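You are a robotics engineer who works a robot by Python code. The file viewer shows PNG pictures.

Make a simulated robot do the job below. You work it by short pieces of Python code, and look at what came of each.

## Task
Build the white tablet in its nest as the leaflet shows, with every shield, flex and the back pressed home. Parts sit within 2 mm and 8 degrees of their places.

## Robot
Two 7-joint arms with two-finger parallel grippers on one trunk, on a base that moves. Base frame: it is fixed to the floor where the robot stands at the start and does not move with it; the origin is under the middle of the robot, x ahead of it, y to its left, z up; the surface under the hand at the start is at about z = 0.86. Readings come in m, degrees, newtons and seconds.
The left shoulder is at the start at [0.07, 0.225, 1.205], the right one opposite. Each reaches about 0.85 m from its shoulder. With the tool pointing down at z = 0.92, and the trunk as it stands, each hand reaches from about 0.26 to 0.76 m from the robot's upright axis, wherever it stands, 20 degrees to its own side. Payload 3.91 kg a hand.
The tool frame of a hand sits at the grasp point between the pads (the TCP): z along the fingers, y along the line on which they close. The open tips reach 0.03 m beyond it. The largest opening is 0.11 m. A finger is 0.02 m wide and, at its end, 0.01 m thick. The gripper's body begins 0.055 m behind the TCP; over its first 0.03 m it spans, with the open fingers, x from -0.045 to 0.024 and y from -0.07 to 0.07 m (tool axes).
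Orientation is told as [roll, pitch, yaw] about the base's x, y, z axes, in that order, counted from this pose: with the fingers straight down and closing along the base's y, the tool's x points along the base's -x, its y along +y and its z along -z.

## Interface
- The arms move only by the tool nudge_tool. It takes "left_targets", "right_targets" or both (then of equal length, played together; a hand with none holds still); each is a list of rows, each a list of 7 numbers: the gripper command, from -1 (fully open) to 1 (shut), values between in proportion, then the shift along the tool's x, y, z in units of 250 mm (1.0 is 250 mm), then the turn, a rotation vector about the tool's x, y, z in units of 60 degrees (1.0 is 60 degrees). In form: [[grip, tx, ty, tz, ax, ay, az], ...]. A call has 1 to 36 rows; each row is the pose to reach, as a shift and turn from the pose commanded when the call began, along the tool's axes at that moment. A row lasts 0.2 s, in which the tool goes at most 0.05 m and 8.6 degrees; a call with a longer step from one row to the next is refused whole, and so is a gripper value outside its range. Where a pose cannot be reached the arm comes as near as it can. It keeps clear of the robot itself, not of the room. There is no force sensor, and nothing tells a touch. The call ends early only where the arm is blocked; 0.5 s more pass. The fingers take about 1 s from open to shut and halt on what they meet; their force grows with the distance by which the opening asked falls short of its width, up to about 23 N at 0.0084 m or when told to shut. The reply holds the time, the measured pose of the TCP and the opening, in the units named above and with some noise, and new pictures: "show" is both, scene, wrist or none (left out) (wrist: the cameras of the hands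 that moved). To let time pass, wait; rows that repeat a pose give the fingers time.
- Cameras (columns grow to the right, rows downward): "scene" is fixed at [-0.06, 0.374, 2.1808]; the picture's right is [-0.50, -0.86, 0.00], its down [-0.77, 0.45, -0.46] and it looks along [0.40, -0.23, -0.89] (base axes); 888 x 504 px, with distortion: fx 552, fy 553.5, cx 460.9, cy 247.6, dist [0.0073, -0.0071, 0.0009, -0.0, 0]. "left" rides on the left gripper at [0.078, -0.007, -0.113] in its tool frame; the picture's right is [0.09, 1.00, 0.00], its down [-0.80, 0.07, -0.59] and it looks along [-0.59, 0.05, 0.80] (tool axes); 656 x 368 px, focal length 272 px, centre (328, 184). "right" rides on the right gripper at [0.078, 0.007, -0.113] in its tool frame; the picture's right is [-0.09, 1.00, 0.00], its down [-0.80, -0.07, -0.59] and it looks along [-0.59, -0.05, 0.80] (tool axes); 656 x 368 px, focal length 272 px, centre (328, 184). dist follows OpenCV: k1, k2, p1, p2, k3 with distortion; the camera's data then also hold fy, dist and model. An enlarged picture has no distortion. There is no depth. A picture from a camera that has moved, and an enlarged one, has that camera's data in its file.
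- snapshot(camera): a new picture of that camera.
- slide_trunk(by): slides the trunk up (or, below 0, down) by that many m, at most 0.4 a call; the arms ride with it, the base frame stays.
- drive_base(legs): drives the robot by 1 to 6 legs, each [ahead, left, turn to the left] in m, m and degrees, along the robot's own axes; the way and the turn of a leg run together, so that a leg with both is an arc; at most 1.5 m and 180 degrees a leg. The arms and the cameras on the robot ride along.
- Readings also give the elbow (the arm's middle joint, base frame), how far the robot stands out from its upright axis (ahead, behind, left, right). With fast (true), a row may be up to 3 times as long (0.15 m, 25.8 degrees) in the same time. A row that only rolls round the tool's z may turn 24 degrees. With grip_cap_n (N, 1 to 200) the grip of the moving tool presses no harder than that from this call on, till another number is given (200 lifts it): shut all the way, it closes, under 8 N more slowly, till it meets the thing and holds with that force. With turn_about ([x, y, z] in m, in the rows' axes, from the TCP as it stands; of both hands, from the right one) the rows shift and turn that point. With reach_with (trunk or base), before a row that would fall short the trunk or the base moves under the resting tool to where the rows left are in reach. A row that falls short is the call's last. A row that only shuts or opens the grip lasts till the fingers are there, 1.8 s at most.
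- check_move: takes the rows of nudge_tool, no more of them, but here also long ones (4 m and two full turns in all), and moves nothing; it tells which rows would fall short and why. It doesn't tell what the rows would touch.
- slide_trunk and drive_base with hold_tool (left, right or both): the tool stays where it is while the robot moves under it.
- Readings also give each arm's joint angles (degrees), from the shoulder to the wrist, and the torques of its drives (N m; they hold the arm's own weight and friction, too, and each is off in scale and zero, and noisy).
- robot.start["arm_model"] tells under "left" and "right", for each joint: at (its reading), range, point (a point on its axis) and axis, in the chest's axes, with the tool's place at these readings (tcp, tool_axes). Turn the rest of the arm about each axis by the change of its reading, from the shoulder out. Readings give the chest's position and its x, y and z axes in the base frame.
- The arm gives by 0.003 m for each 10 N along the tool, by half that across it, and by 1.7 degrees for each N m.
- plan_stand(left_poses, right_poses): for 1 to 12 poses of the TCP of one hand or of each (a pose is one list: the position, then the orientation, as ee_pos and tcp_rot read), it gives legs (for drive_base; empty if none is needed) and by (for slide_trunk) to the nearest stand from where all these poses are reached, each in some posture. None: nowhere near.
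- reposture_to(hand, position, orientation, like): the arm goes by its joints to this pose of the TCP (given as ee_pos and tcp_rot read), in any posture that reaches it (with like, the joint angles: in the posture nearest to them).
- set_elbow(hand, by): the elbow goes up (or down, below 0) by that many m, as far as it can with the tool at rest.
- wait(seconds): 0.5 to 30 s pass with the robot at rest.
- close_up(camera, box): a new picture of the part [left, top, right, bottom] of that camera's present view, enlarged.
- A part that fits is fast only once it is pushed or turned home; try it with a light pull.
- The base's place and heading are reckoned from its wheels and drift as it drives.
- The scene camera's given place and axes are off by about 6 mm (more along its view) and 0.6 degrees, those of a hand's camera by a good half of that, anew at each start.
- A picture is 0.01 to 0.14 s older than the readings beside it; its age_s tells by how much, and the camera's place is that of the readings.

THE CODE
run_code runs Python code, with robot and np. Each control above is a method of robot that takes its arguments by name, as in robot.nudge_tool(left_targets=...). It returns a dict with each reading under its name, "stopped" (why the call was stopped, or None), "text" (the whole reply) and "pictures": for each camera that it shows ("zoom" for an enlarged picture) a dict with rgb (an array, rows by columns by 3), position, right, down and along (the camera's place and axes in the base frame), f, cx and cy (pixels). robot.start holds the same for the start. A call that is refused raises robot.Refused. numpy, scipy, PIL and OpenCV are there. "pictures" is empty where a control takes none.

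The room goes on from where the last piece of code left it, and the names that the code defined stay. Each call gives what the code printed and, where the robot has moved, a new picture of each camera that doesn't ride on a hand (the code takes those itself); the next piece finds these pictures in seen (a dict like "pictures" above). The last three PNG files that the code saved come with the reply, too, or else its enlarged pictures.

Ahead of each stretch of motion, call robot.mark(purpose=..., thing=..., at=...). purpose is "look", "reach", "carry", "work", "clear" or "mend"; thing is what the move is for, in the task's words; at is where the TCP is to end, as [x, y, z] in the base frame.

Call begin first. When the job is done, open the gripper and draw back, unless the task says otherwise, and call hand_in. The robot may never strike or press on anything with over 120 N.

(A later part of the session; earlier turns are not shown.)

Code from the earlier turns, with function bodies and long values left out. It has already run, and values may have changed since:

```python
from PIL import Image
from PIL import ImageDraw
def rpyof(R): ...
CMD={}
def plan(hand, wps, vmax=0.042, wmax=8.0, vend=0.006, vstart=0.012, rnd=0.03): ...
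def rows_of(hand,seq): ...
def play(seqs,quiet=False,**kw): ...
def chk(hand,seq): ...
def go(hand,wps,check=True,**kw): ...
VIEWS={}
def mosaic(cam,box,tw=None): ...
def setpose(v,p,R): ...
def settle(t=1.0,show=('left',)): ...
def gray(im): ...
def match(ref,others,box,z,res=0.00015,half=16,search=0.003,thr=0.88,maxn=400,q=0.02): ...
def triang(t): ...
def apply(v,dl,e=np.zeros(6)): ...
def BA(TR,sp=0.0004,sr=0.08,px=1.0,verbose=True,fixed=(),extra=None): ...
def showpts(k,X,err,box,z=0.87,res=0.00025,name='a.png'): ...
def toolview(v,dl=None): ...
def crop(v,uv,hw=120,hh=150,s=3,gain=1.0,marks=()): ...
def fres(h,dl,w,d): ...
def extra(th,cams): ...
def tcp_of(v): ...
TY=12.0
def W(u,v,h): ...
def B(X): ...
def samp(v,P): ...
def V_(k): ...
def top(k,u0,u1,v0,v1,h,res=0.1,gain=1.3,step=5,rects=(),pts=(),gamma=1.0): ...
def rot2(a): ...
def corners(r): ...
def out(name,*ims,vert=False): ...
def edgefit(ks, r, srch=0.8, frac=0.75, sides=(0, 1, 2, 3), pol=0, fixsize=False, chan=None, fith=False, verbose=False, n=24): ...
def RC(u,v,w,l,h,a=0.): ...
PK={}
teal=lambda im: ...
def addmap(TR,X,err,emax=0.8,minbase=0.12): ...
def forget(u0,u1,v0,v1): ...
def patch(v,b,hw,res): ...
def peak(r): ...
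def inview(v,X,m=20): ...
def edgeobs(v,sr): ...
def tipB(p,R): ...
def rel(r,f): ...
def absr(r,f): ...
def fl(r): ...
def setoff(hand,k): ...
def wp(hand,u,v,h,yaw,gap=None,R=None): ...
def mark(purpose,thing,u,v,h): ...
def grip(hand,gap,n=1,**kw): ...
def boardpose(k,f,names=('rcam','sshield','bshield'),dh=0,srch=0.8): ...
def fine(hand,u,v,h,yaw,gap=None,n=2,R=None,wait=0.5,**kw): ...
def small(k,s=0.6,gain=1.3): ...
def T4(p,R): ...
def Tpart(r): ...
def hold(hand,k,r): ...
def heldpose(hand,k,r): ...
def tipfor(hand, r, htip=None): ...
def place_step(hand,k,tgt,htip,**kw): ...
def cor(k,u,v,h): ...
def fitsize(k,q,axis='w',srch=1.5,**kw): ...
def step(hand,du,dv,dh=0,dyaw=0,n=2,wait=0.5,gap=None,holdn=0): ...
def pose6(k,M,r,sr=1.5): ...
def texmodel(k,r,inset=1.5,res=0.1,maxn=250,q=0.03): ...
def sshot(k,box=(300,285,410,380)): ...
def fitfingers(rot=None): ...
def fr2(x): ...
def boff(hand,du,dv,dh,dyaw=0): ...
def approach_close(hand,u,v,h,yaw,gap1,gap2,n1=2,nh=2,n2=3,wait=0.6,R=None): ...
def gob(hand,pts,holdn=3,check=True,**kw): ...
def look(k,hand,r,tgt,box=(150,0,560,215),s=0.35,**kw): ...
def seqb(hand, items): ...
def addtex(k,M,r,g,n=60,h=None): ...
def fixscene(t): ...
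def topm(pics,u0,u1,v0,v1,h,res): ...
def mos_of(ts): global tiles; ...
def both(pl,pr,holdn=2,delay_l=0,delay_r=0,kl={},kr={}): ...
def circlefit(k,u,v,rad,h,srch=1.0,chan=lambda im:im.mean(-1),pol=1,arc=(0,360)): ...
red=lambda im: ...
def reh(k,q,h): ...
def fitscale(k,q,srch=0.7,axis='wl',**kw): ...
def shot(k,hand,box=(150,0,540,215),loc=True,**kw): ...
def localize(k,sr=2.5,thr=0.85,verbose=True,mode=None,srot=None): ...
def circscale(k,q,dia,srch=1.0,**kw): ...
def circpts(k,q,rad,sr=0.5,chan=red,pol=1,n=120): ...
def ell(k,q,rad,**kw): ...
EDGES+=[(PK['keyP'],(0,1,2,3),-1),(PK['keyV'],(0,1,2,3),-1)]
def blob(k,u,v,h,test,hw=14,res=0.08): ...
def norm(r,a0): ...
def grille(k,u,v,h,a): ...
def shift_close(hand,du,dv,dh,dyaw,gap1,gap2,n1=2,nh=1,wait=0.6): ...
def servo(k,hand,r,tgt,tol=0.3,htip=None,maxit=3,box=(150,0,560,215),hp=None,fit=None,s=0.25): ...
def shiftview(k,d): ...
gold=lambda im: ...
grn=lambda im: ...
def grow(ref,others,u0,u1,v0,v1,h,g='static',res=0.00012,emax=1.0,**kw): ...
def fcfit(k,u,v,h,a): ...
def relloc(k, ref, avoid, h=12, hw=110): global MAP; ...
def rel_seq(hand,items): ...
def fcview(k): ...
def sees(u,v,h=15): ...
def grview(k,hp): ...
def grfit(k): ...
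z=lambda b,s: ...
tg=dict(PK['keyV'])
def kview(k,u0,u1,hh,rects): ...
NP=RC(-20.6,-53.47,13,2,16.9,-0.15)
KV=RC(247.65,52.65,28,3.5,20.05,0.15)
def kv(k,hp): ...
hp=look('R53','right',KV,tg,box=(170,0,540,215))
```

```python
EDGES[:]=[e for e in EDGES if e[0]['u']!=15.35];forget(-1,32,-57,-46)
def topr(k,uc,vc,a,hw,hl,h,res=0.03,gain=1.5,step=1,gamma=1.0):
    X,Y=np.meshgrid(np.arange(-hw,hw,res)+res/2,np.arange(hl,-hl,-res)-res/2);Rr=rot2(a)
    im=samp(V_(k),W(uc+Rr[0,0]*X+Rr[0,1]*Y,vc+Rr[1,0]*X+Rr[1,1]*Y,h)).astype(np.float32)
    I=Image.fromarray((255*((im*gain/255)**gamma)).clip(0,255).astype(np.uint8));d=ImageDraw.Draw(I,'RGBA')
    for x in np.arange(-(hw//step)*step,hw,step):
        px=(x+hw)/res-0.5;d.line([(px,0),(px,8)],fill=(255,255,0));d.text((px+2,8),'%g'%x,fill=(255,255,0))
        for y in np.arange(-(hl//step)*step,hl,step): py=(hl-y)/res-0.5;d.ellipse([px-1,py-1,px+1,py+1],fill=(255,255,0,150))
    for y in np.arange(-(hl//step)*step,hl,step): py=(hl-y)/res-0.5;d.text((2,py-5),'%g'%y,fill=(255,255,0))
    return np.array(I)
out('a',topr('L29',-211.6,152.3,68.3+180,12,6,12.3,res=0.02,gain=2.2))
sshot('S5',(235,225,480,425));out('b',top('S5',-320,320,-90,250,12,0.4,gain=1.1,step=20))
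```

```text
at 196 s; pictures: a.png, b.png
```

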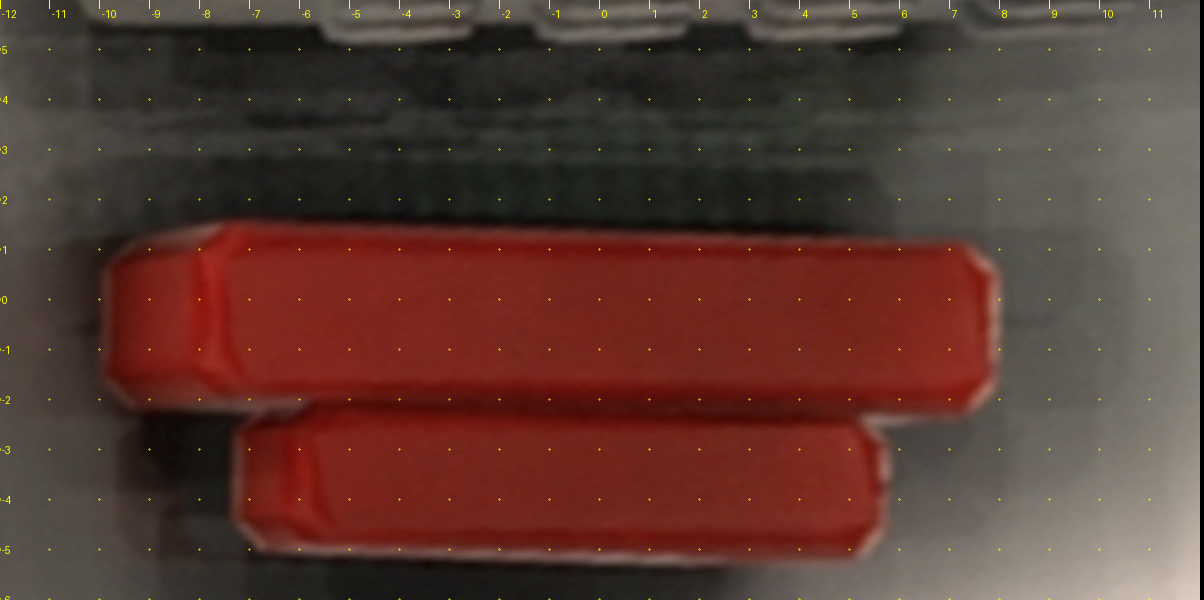

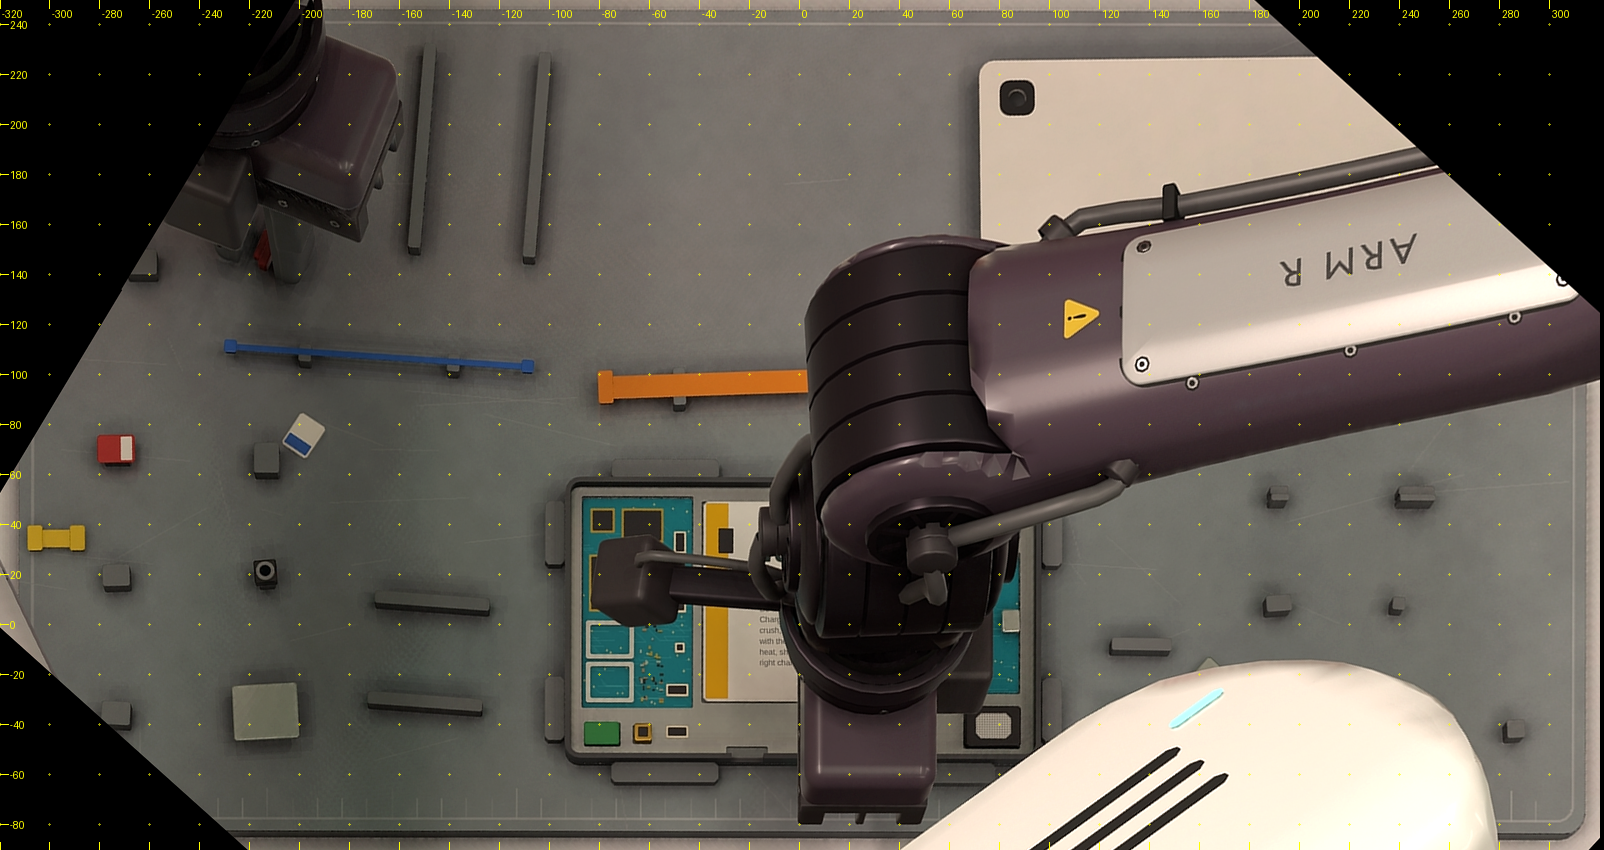

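```python
mark('reach','power key',-213.3,153.1,10.7)
shift_close('left',0.3,0.3,0.7,-1.8,11,3.6,n1=1,nh=1,wait=0.6)
shot('L30','left',(230,40,430,215),mode='static')
t=tipB(*VIEWS['L30']['tcp'])
out('a',topr('L30',t[0],t[1],246.7,12,6,t[2]+1.6,res=0.02,gain=2.2))
print(sees(164,-21.5,9.7))
ks=[x[0] for x in sees(164,-21.5,9.7)][:2]
out('b',*[top(k,120,205,-60,15,9.7,0.12,gain=1.3,step=5) for k in ks])
```

```text
t=198.2 left p=[0.5604, 0.6012, 0.9017] rot=[0.0, 0.1, 168.7] gap=0.0059 q=[93, 29, -126, 68, -58, 14, -71] err(mm)=[-0.3, 0.4, -0.0] (deg)=[-0.02, -0.1, 0.2]
L30 static pts 0/0 edges 0/0 med -1.00 e [0. 0. 0. 0. 0. 0.] sd [1. 1. 1.] {}
   tip [-213.15  153.25   11.67] yaw 156.77 tilt [-0.03  0.09] | vis-cmd [-0.35  0.9  -0.03] read-cmd [-0.45 -0.24 -0.  ] gap 5.9
[('R3', 175, [-104.0, 3.0, 141.0]), ('R4', 175, [-103.0, 3.0, 142.0]), ('R39', 177, [24.0, 102.0, 143.0]), ('R38', 178, [26.0, 104.0, 144.0]), ('R13', 190, [-112.0, 56.0, 144.0]), ('R12', 191, [-113.0, 57.0, 144.0]), ('R14', 191, [-113.0, 55.0, 144.0]), ('R15', 191, [-113.0, 56.0, 144.0]), ('R16', 197, [-115.0, 54.0, 151.0]), ('R25', 198, [85.0, 106.0, 145.0]), ('R24', 199, [84.0, 106.0, 146.0]), ('R22a', 218, [-84.0, 139.0, 146.0]), ('R19', 219, [-83.0, 140.0, 147.0]), ('R20', 219, [-86.0, 138.0, 148.0]), ('R21', 219, [-85.0, 139.0, 147.0]), ('R23', 219, [-84.0, 140.0, 146.0]), ('L16', 237, [-160.0, 105.0, 141.0]), ('L17', 237, [-161.0, 105.0, 140.0]), ('L18', 238, [-160.0, 108.0, 141.0]), ('L19', 238, [-160.0, 106.0, 141.0]), ('L20', 238, [-161.0, 105.0, 141.0]), ('L15', 240, [-161.0, 107.0, 143.0]), ('R2', 288, [-126.0, 18.0, 259.0]), ('S1', 1408, [-266.0, -483.0, 1296.0]), ('S2', 1408, [-266.0, -483.0, 1296.0]), ('S0', 1408, [-266.0, -483.0, 1296.0]), ('S5', 1408, [-266.0, -483.0, 1296.0])]
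at 198 s; pictures: scene, a.png, b.png
```

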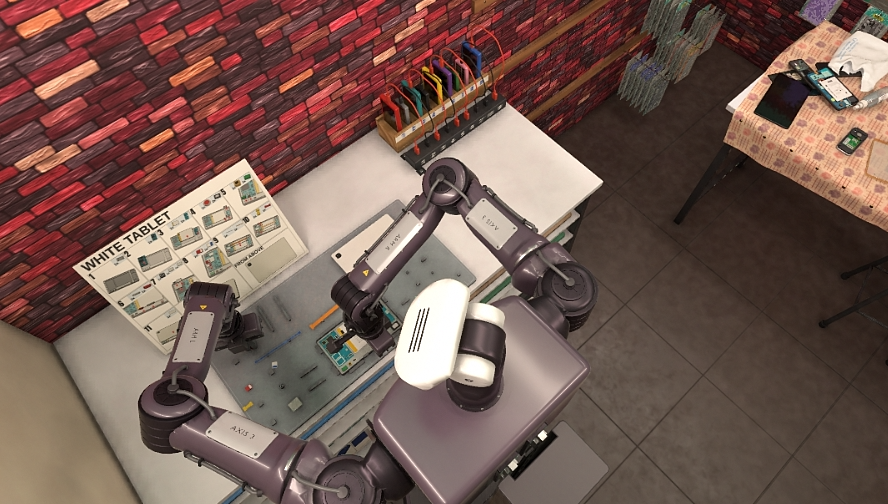

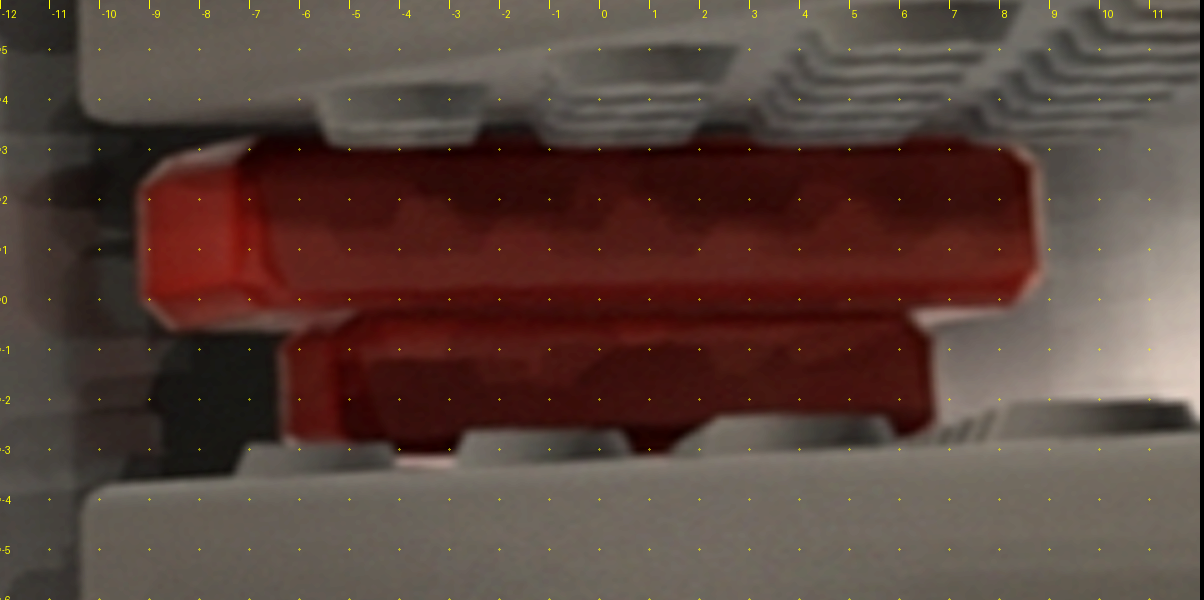

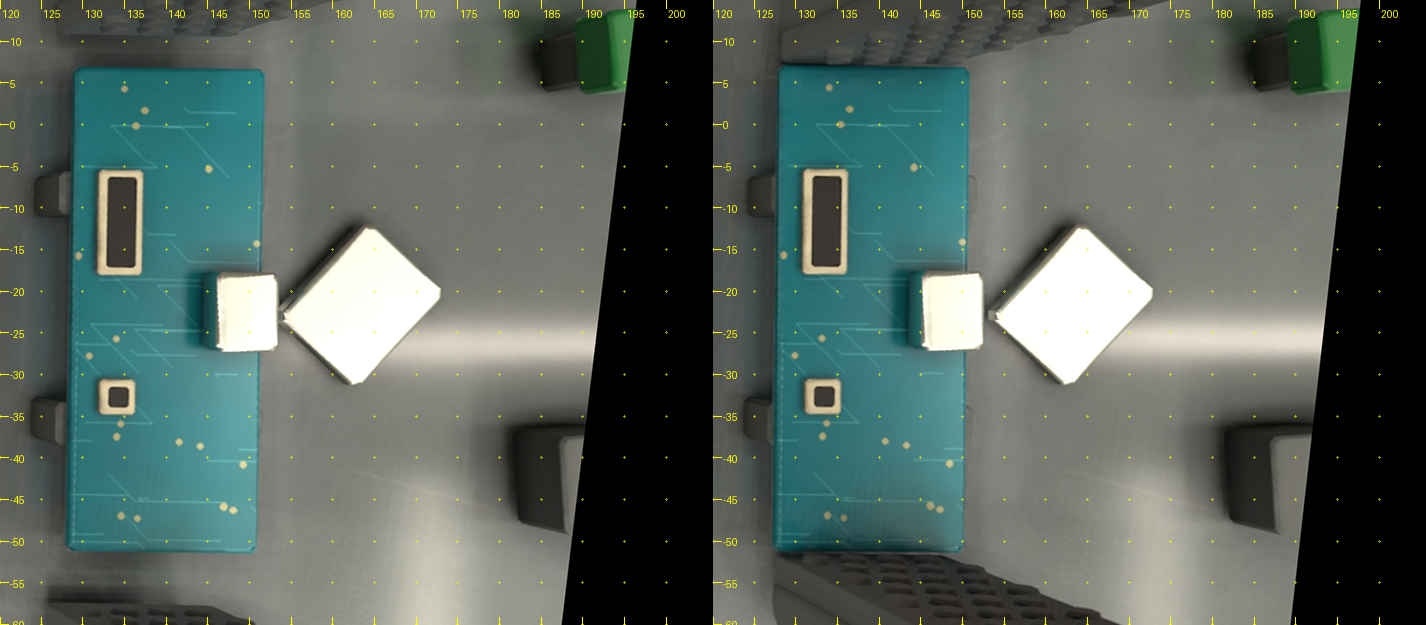

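```python
t=tipB(*VIEWS['L30']['tcp']);c2=t[:2]+rot2(246.7)@np.array([0.6,1.5])
KR=RC(c2[0],c2[1],16,3.5,t[2]+1.85,246.7+0.3);hold('left','L30',KR)
tg=dict(PK['keyP']);u,v,h,R=tipfor('left',tg,20.5);yaw=(rpyof(R)[2]-TY)%360;print(u,v,yaw)
mark('carry','power key',u,v,13)
cl=CMD['left'];cr=CMD['right']
boff('left',-0.3,0.5,0.2,0);boff('right',-0.8,-0.3,0.2,0)
SS=np.array([163.3,-21.6]);SA=47.3;st=np.array([0.735,-0.678]);ss=np.array([0.678,0.735]);pr=SS+st*10.5+ss*0.5
sl=plan('left',[(cl['p']+[0,0,0.014],cl['R'],None)]+[wp('left',*p) for p in [(-200,138,45,165),(u-3,v+5,45,yaw),(u,v+1.8,34,yaw),(u,v+1.8,21,yaw)]],vend=0.003,vstart=0.008)
sr=plan('right',[(cr['p']+[0,0,0.012],cr['R'],None)]+[wp('right',*p) for p in [(28,-50,42,268,13),(pr[0],pr[1],42,227.3,21),(pr[0],pr[1],19,227.3,21)]],vend=0.004,vstart=0.008)
print(len(sr),len(sl),chk('right',sr),chk('left',sl))
play({'left':sl+[sl[-1]]*2,'right':sr+[sr[-1]]*2});settle(0.6,())
hp=look('L31','left',KR,tg,box=(170,0,540,215))
def kp(k,hp): out('a',small(k,0.3,1.3),top(k,-34,-4,-60,-42,12.15,0.03,rects=[PK['keyP'],NP,dict(hp,col=(0,255,255,200)),dict(hp,h=hp['h']-3.9,col=(0,255,0,120))],gain=2.2,step=2,gamma=0.85))
kp('L31',hp)
shot('R55','right',(190,0,500,215),mode='static');out('b',small('R55',0.35,1),top('R55',140,190,-48,0,9.7,0.08,gain=1.3))
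```

```text
in tool [-0.6   1.5  28.15]
-21.231762345920057 -51.765241395934034 269.6216678620204
10 18 every row is in reach left hand would fall short: row 13, 14, 15, 16, 17, 18 (row 13: the arm would meet the other arm; short by 0.005 m and 2.0 degrees; the last pose is in reach with the trunk moved by -0.35 m; with reach_with the robot looks for a place from which the rows are in reach)
t=203.2 left p=[0.3998, 0.3707, 0.9101] rot=[-0.1, 0.1, -78.6] gap=0.0059 q=[85, 23, -110, 108, -71, -11, 83] err(mm)=[-2.5, -0.3, -0.7] (deg)=[0.08, 0.12, -0.22]
t=203.2 right p=[0.4629, 0.1875, 0.9088] rot=[-0.1, 0.2, -120.5] gap=0.0210 q=[91, 35, -118, 111, -64, -8, -64] err(mm)=[-1.5, 0.7, 0.0] (deg)=[0.22, -0.02, 0.2]
L31 frame pts 179/197 edges 29/32 med 0.23 e [0.42 0.19 0.22 0.01 0.01 0.07] sd [0.05 0.05 0.11] {'board': [-0.04, -0.41], 'batt': [0.64, -0.05]}
   tip [-21.3  -50.21  20.08] yaw -90.44 tilt [-0.16  0.18] | vis-cmd [-0.27  0.33 -0.72] read-cmd [-0.59 -2.21 -0.3 ] gap 5.9
   part (-20.68, -48.71) h 21.93  ERR du -0.06 dv 1.56 da 359.94 tilt [0.08, 0.13]
R55 static pts 3/4 edges 0/0 med 0.49 e [-0.97  0.58  0.17  0.    0.    0.01] sd [0.2  0.31 0.75] {}
   tip [170.61 -27.93  19.09] yaw -132.44 tilt [-0.02  0.06] | vis-cmd [-1.51  0.11  0.29] read-cmd [-0.89 -1.19  0.1 ] gap 21.0
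at 204 s; pictures: scene, a.png, b.png
```

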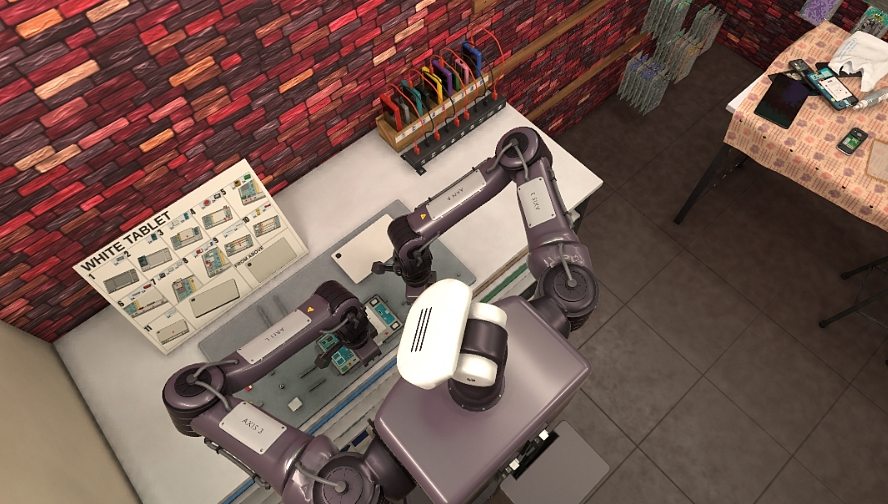

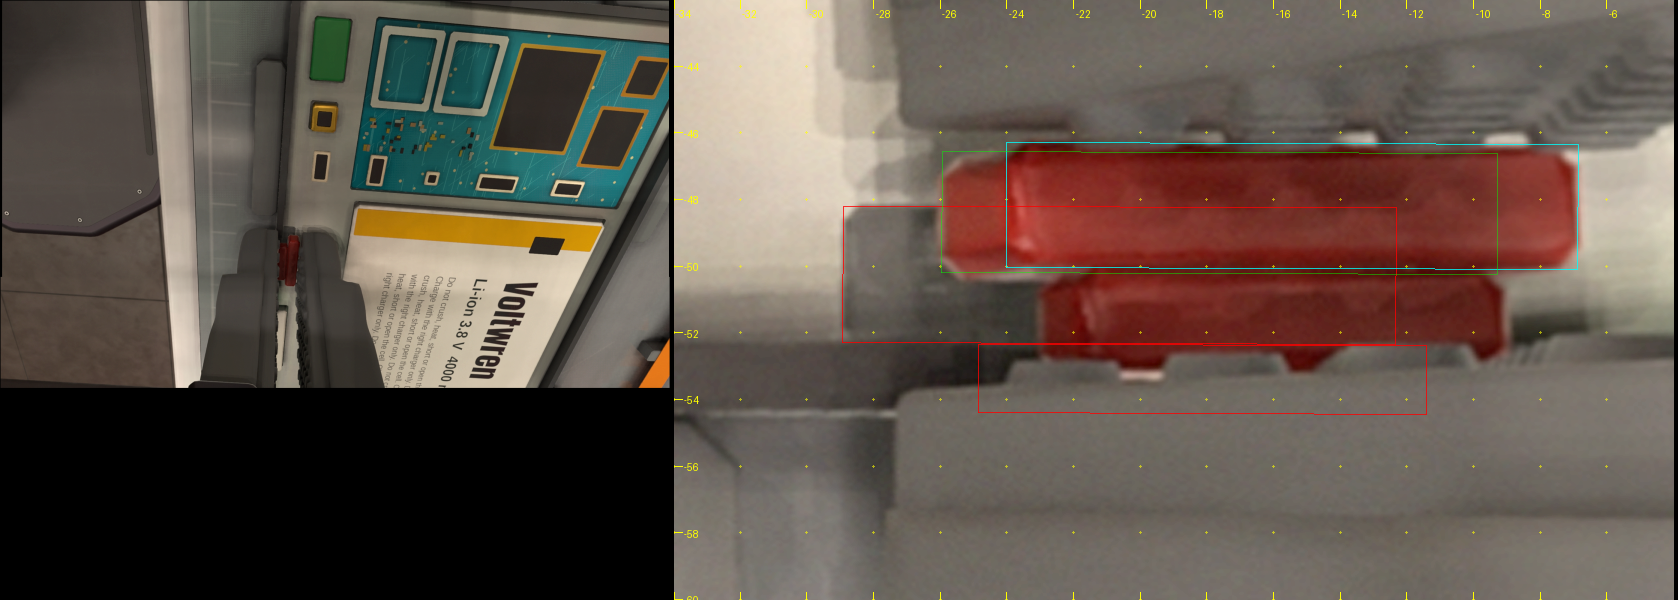

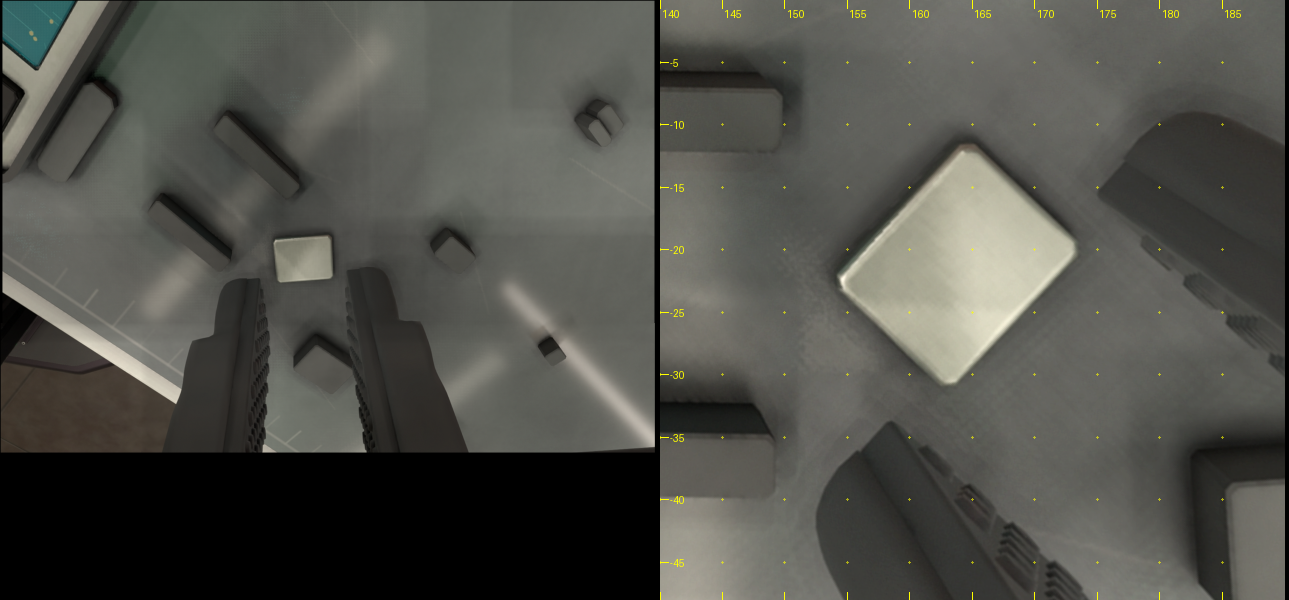

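```python
tg['a']=359.85
play({'left':rel_seq('left',[(0.05,-0.6,-1.8,None),(0.05,-1.65,-1.9,None)])});settle(0.5,())
hp=look('L32','left',KR,tg,box=(170,0,540,215));kp('L32',hp)
```

```text
t=204.2 left p=[0.4016, 0.371, 0.9095] rot=[-0.1, 0.1, -78.6] gap=0.0059 q=[85, 23, -110, 108, -71, -11, 83] err(mm)=[0.9, 0.4, 0.6] (deg)=[0.08, 0.12, -0.22]
L32 frame pts 180/197 edges 27/32 med 0.28 e [ 0.8  -0.55  1.11  0.05 -0.02  0.02] sd [0.05 0.05 0.1 ] {'board': [-0.05, -0.42], 'batt': [0.66, -0.06]}
   tip [-20.84 -50.63  18.55] yaw -90.47 tilt [-0.23  0.14] | vis-cmd [ 0.12  1.6  -0.35] read-cmd [-0.21  0.98  0.6 ] gap 5.9
   part (-20.22, -49.13) h 20.39  ERR du 0.40 dv 1.14 da -0.10 tilt [0.05, 0.2]
at 205 s; pictures: scene, a.png
```

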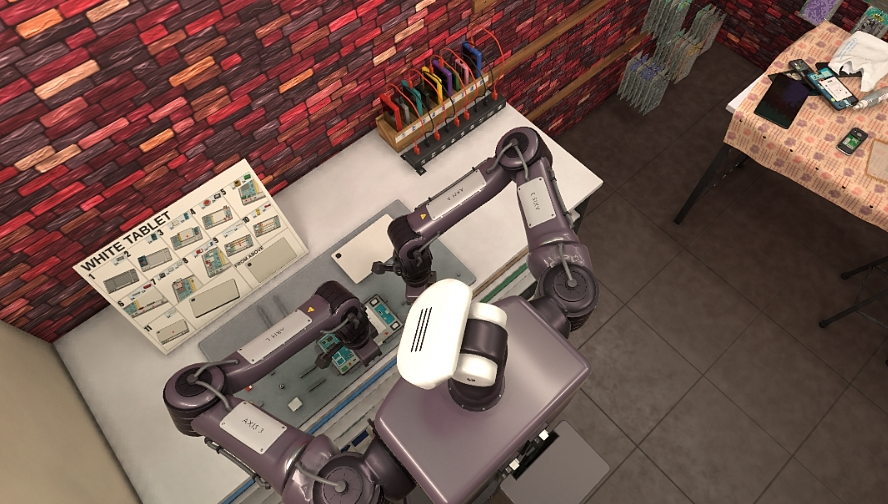

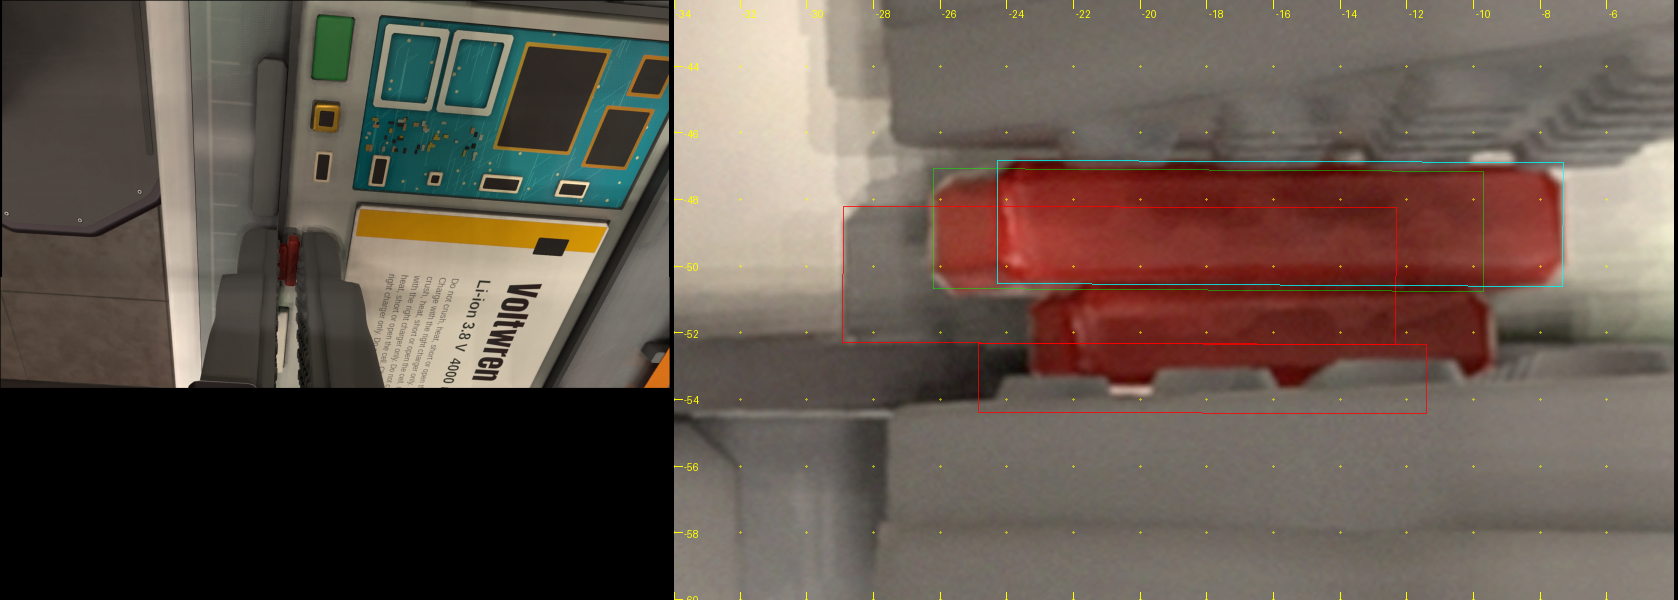

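```python
step('left',-0.35,-1.1,-0.6,0,n=1)
hp=look('L33','left',KR,tg,box=(170,0,540,215));kp('L33',hp)
```

```text
t=205.1 left p=[0.4008, 0.3705, 0.9076] rot=[-0.1, 0.1, -78.6] gap=0.0059 q=[85, 23, -110, 108, -71, -12, 83] err(mm)=[1.3, -0.2, -0.7] (deg)=[0.08, 0.12, -0.22]
extra time 0.2
L33 frame pts 176/195 edges 28/32 med 0.25 e [ 0.67 -1.31  0.21  0.02  0.   -0.  ] sd [0.05 0.05 0.1 ] {'board': [-0.05, -0.42], 'batt': [0.65, -0.06]}
   tip [-21.11 -51.75  17.87] yaw -90.45 tilt [-0.19  0.18] | vis-cmd [ 0.22  1.56 -0.43] read-cmd [ 0.46  1.2  -0.7 ] gap 5.9
   part (-20.49, -50.25) h 19.71  ERR du 0.13 dv 0.02 da -0.07 tilt [0.08, 0.16]
at 206 s; pictures: scene, a.png
```

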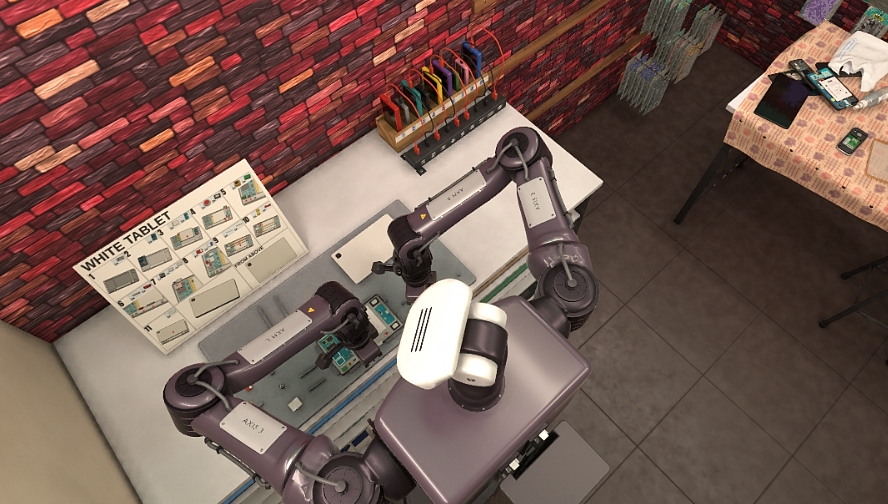

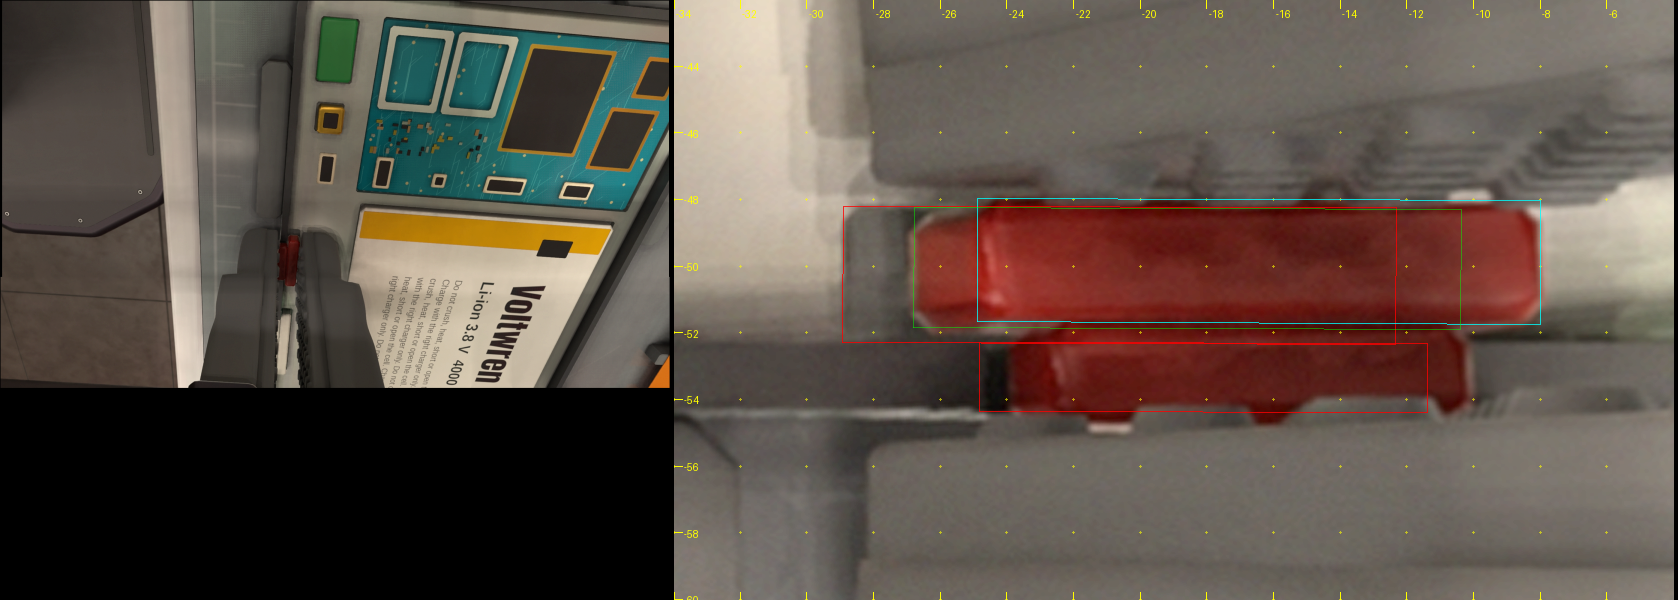

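```python
step('left',-0.13,0.0,-2.9,0,n=1)
hp=look('L34','left',KR,tg,box=(170,0,540,215));kp('L34',hp)
```

```text
t=206.1 left p=[0.4013, 0.3722, 0.9059] rot=[-0.2, 0.2, -78.6] gap=0.0059 q=[84, 23, -110, 108, -70, -12, 83] err(mm)=[1.8, 1.4, 0.5] (deg)=[0.16, 0.24, -0.22]
extra time 0.3
L34 frame pts 176/194 edges 28/32 med 0.28 e [ 0.87  0.08  0.25  0.02 -0.01  0.  ] sd [0.05 0.05 0.1 ] {'board': [-0.05, -0.41], 'batt': [0.65, -0.06]}
   tip [-21.44 -51.51  15.3 ] yaw -90.48 tilt [-0.22  0.18] | vis-cmd [ 0.02  1.82 -0.11] read-cmd [-0.87  2.02  0.7 ] gap 5.9
   part (-20.82, -50.01) h 17.14  ERR du -0.20 dv 0.26 da -0.10 tilt [0.09, 0.19]
at 207 s; pictures: scene, a.png
```

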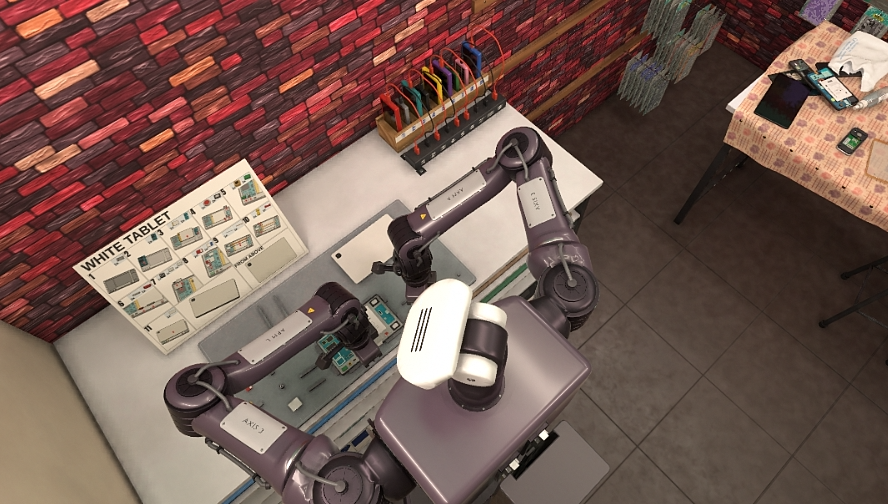

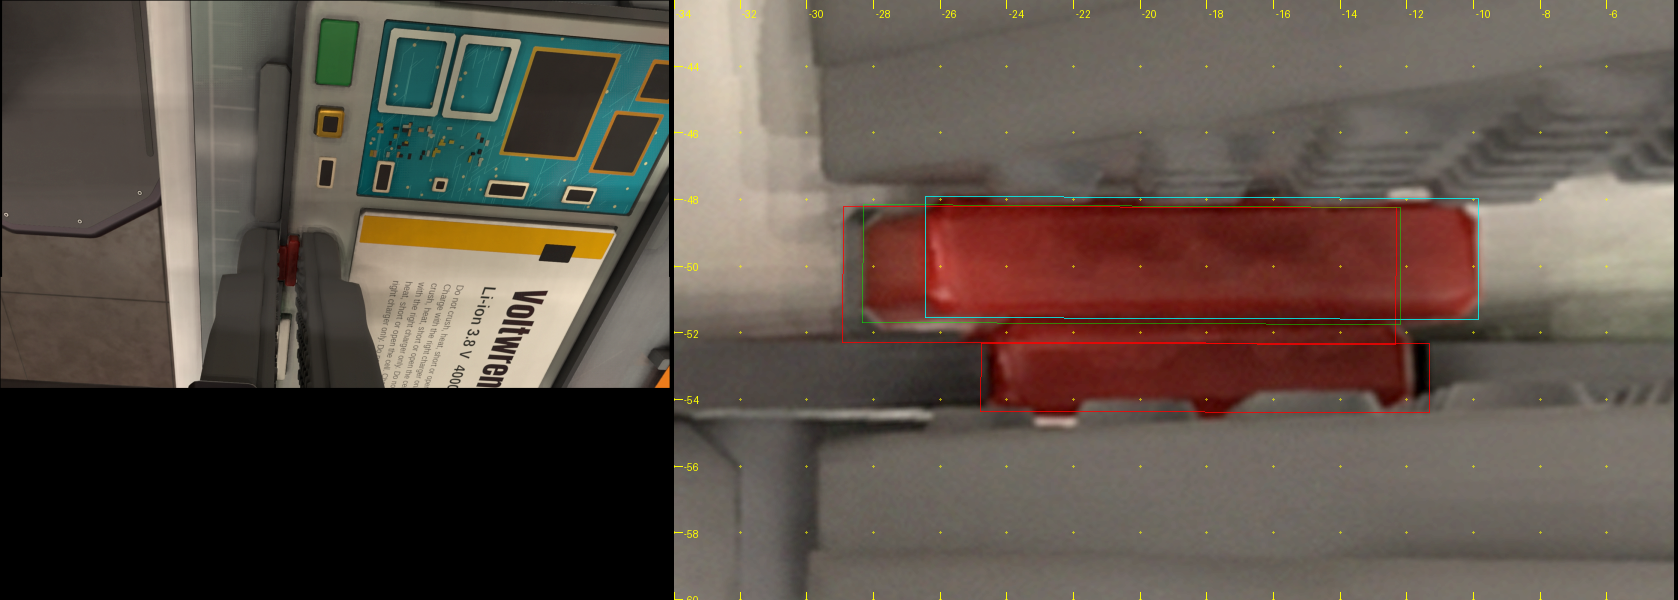

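```python
step('left',0.12,-0.35,-2.1,0,n=1)
hp=look('L35','left',KR,tg,box=(170,0,540,215));kp('L35',hp)
```

```text
t=207.2 left p=[0.3999, 0.3705, 0.9039] rot=[0.0, 0.1, -78.5] gap=0.0059 q=[84, 23, -110, 108, -70, -12, 83] err(mm)=[0.7, -0.1, 0.6] (deg)=[0.1, 0.02, -0.12]
extra time 0.3
L35 frame pts 166/186 edges 27/32 med 0.27 e [ 0.72  1.26  0.07  0.06 -0.01  0.02] sd [0.05 0.05 0.1 ] {'board': [-0.05, -0.43], 'batt': [0.67, -0.05]}
   tip [-21.5  -52.05  13.76] yaw -90.43 tilt [-0.09  0.13] | vis-cmd [-0.19  1.56  0.46] read-cmd [0.36 0.55 0.5 ] gap 5.9
   part (-20.89, -50.56) h 15.60  ERR du -0.27 dv -0.29 da -0.05 tilt [0.04, 0.05]
at 208 s; pictures: scene, a.png
```

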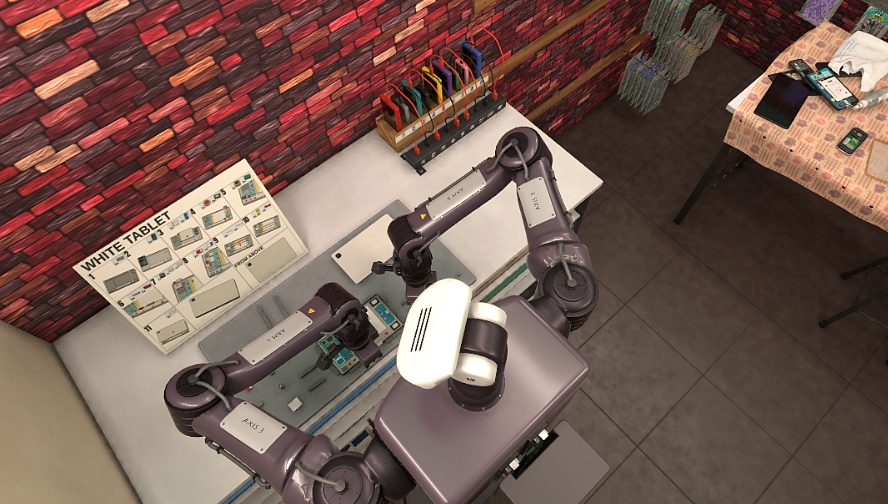

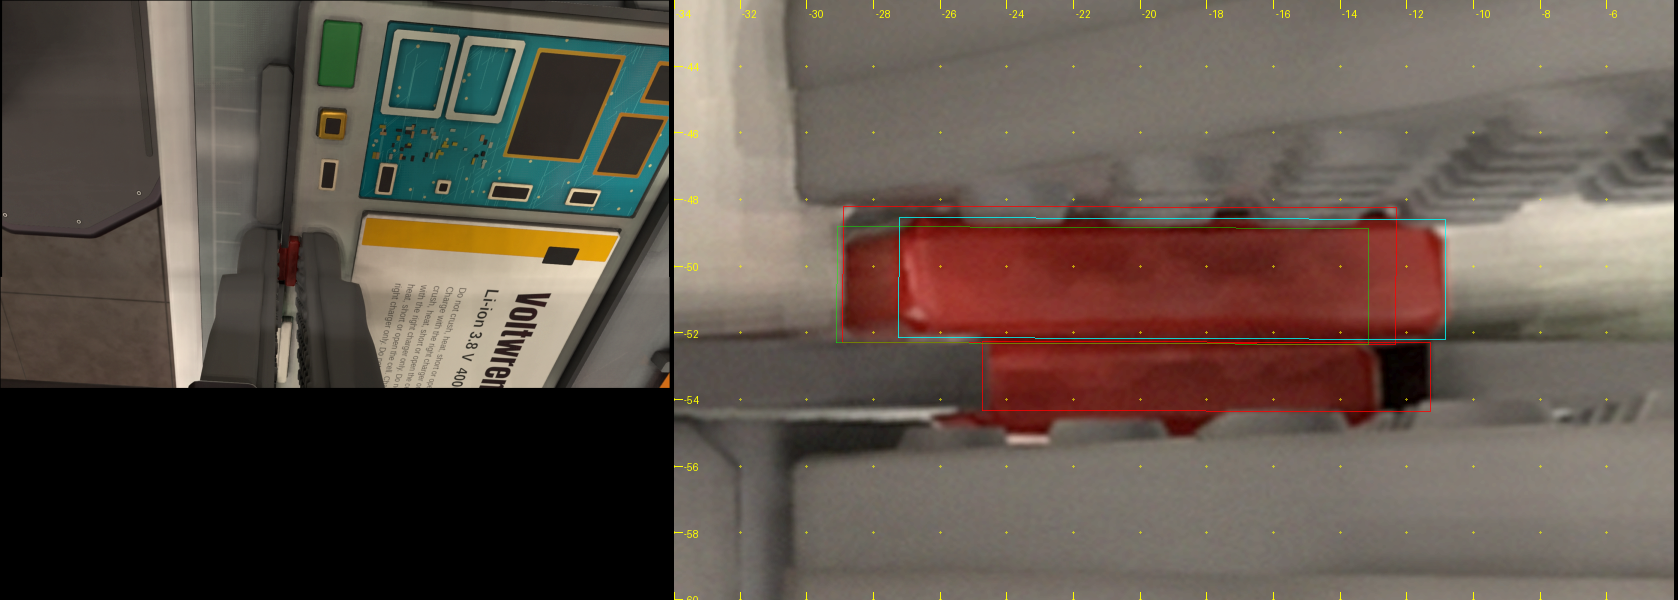

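```python
mark('clear','power key',-21.3,-51.9,13.5)
step('left',0.15,0.1,-0.25,0,n=1,gap=12,wait=0.7)
shot('L36','left',(170,0,540,215));kp('L36',dict(PK['keyP'],w=16,l=3.5,h=14.55))
print(sees(-213.5,-34,16));print(sees(-214,20,18))
out('b',top('S5',-240,-190,-60,35,16,0.1,gain=1.3),top('L2',-240,-190,-60,35,16,0.1,gain=1.5),top('L3',-240,-190,-60,35,16,0.1,gain=1.5))
```

```text
t=208.7 left p=[0.3996, 0.3704, 0.9035] rot=[-0.1, 0.1, -78.6] gap=0.0119 q=[84, 23, -110, 108, -70, -12, 83] err(mm)=[0.3, -0.1, 0.5] (deg)=[0.08, 0.12, -0.22]
extra time 0.5
L36 frame pts 162/183 edges 29/32 med 0.28 e [ 0.79  1.24  0.12  0.06 -0.01  0.01] sd [0.05 0.05 0.1 ] {'board': [-0.05, -0.43], 'batt': [0.67, -0.05]}
   tip [-21.59 -52.02  13.58] yaw -90.43 tilt [-0.14  0.15] | vis-cmd [-0.42  1.52  0.53] read-cmd [0.14 0.57 0.65] gap 11.9
[('L4', 178, [66.0, 96.0, 135.0]), ('L5', 178, [63.0, 96.0, 137.0]), ('L6', 178, [65.0, 96.0, 137.0]), ('L21', 212, [-82.0, 37.0, 192.0]), ('L3', 216, [59.0, 98.0, 184.0]), ('L2', 277, [19.0, 91.0, 262.0]), ('L1', 376, [-55.0, 22.0, 372.0]), ('S1', 1377, [112.0, -470.0, 1290.0]), ('S0', 1377, [112.0, -470.0, 1290.0]), ('S5', 1377, [112.0, -470.0, 1290.0])]
[('L4', 155, [67.0, 42.0, 133.0]), ('L3', 196, [60.0, 44.0, 182.0]), ('L21', 207, [-82.0, -17.0, 190.0]), ('L1', 374, [-54.0, -32.0, 370.0]), ('S1', 1395, [112.0, -524.0, 1288.0]), ('S0', 1395, [112.0, -524.0, 1288.0]), ('S5', 1395, [112.0, -524.0, 1288.0])]
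at 210 s; pictures: scene, a.png, b.png
```

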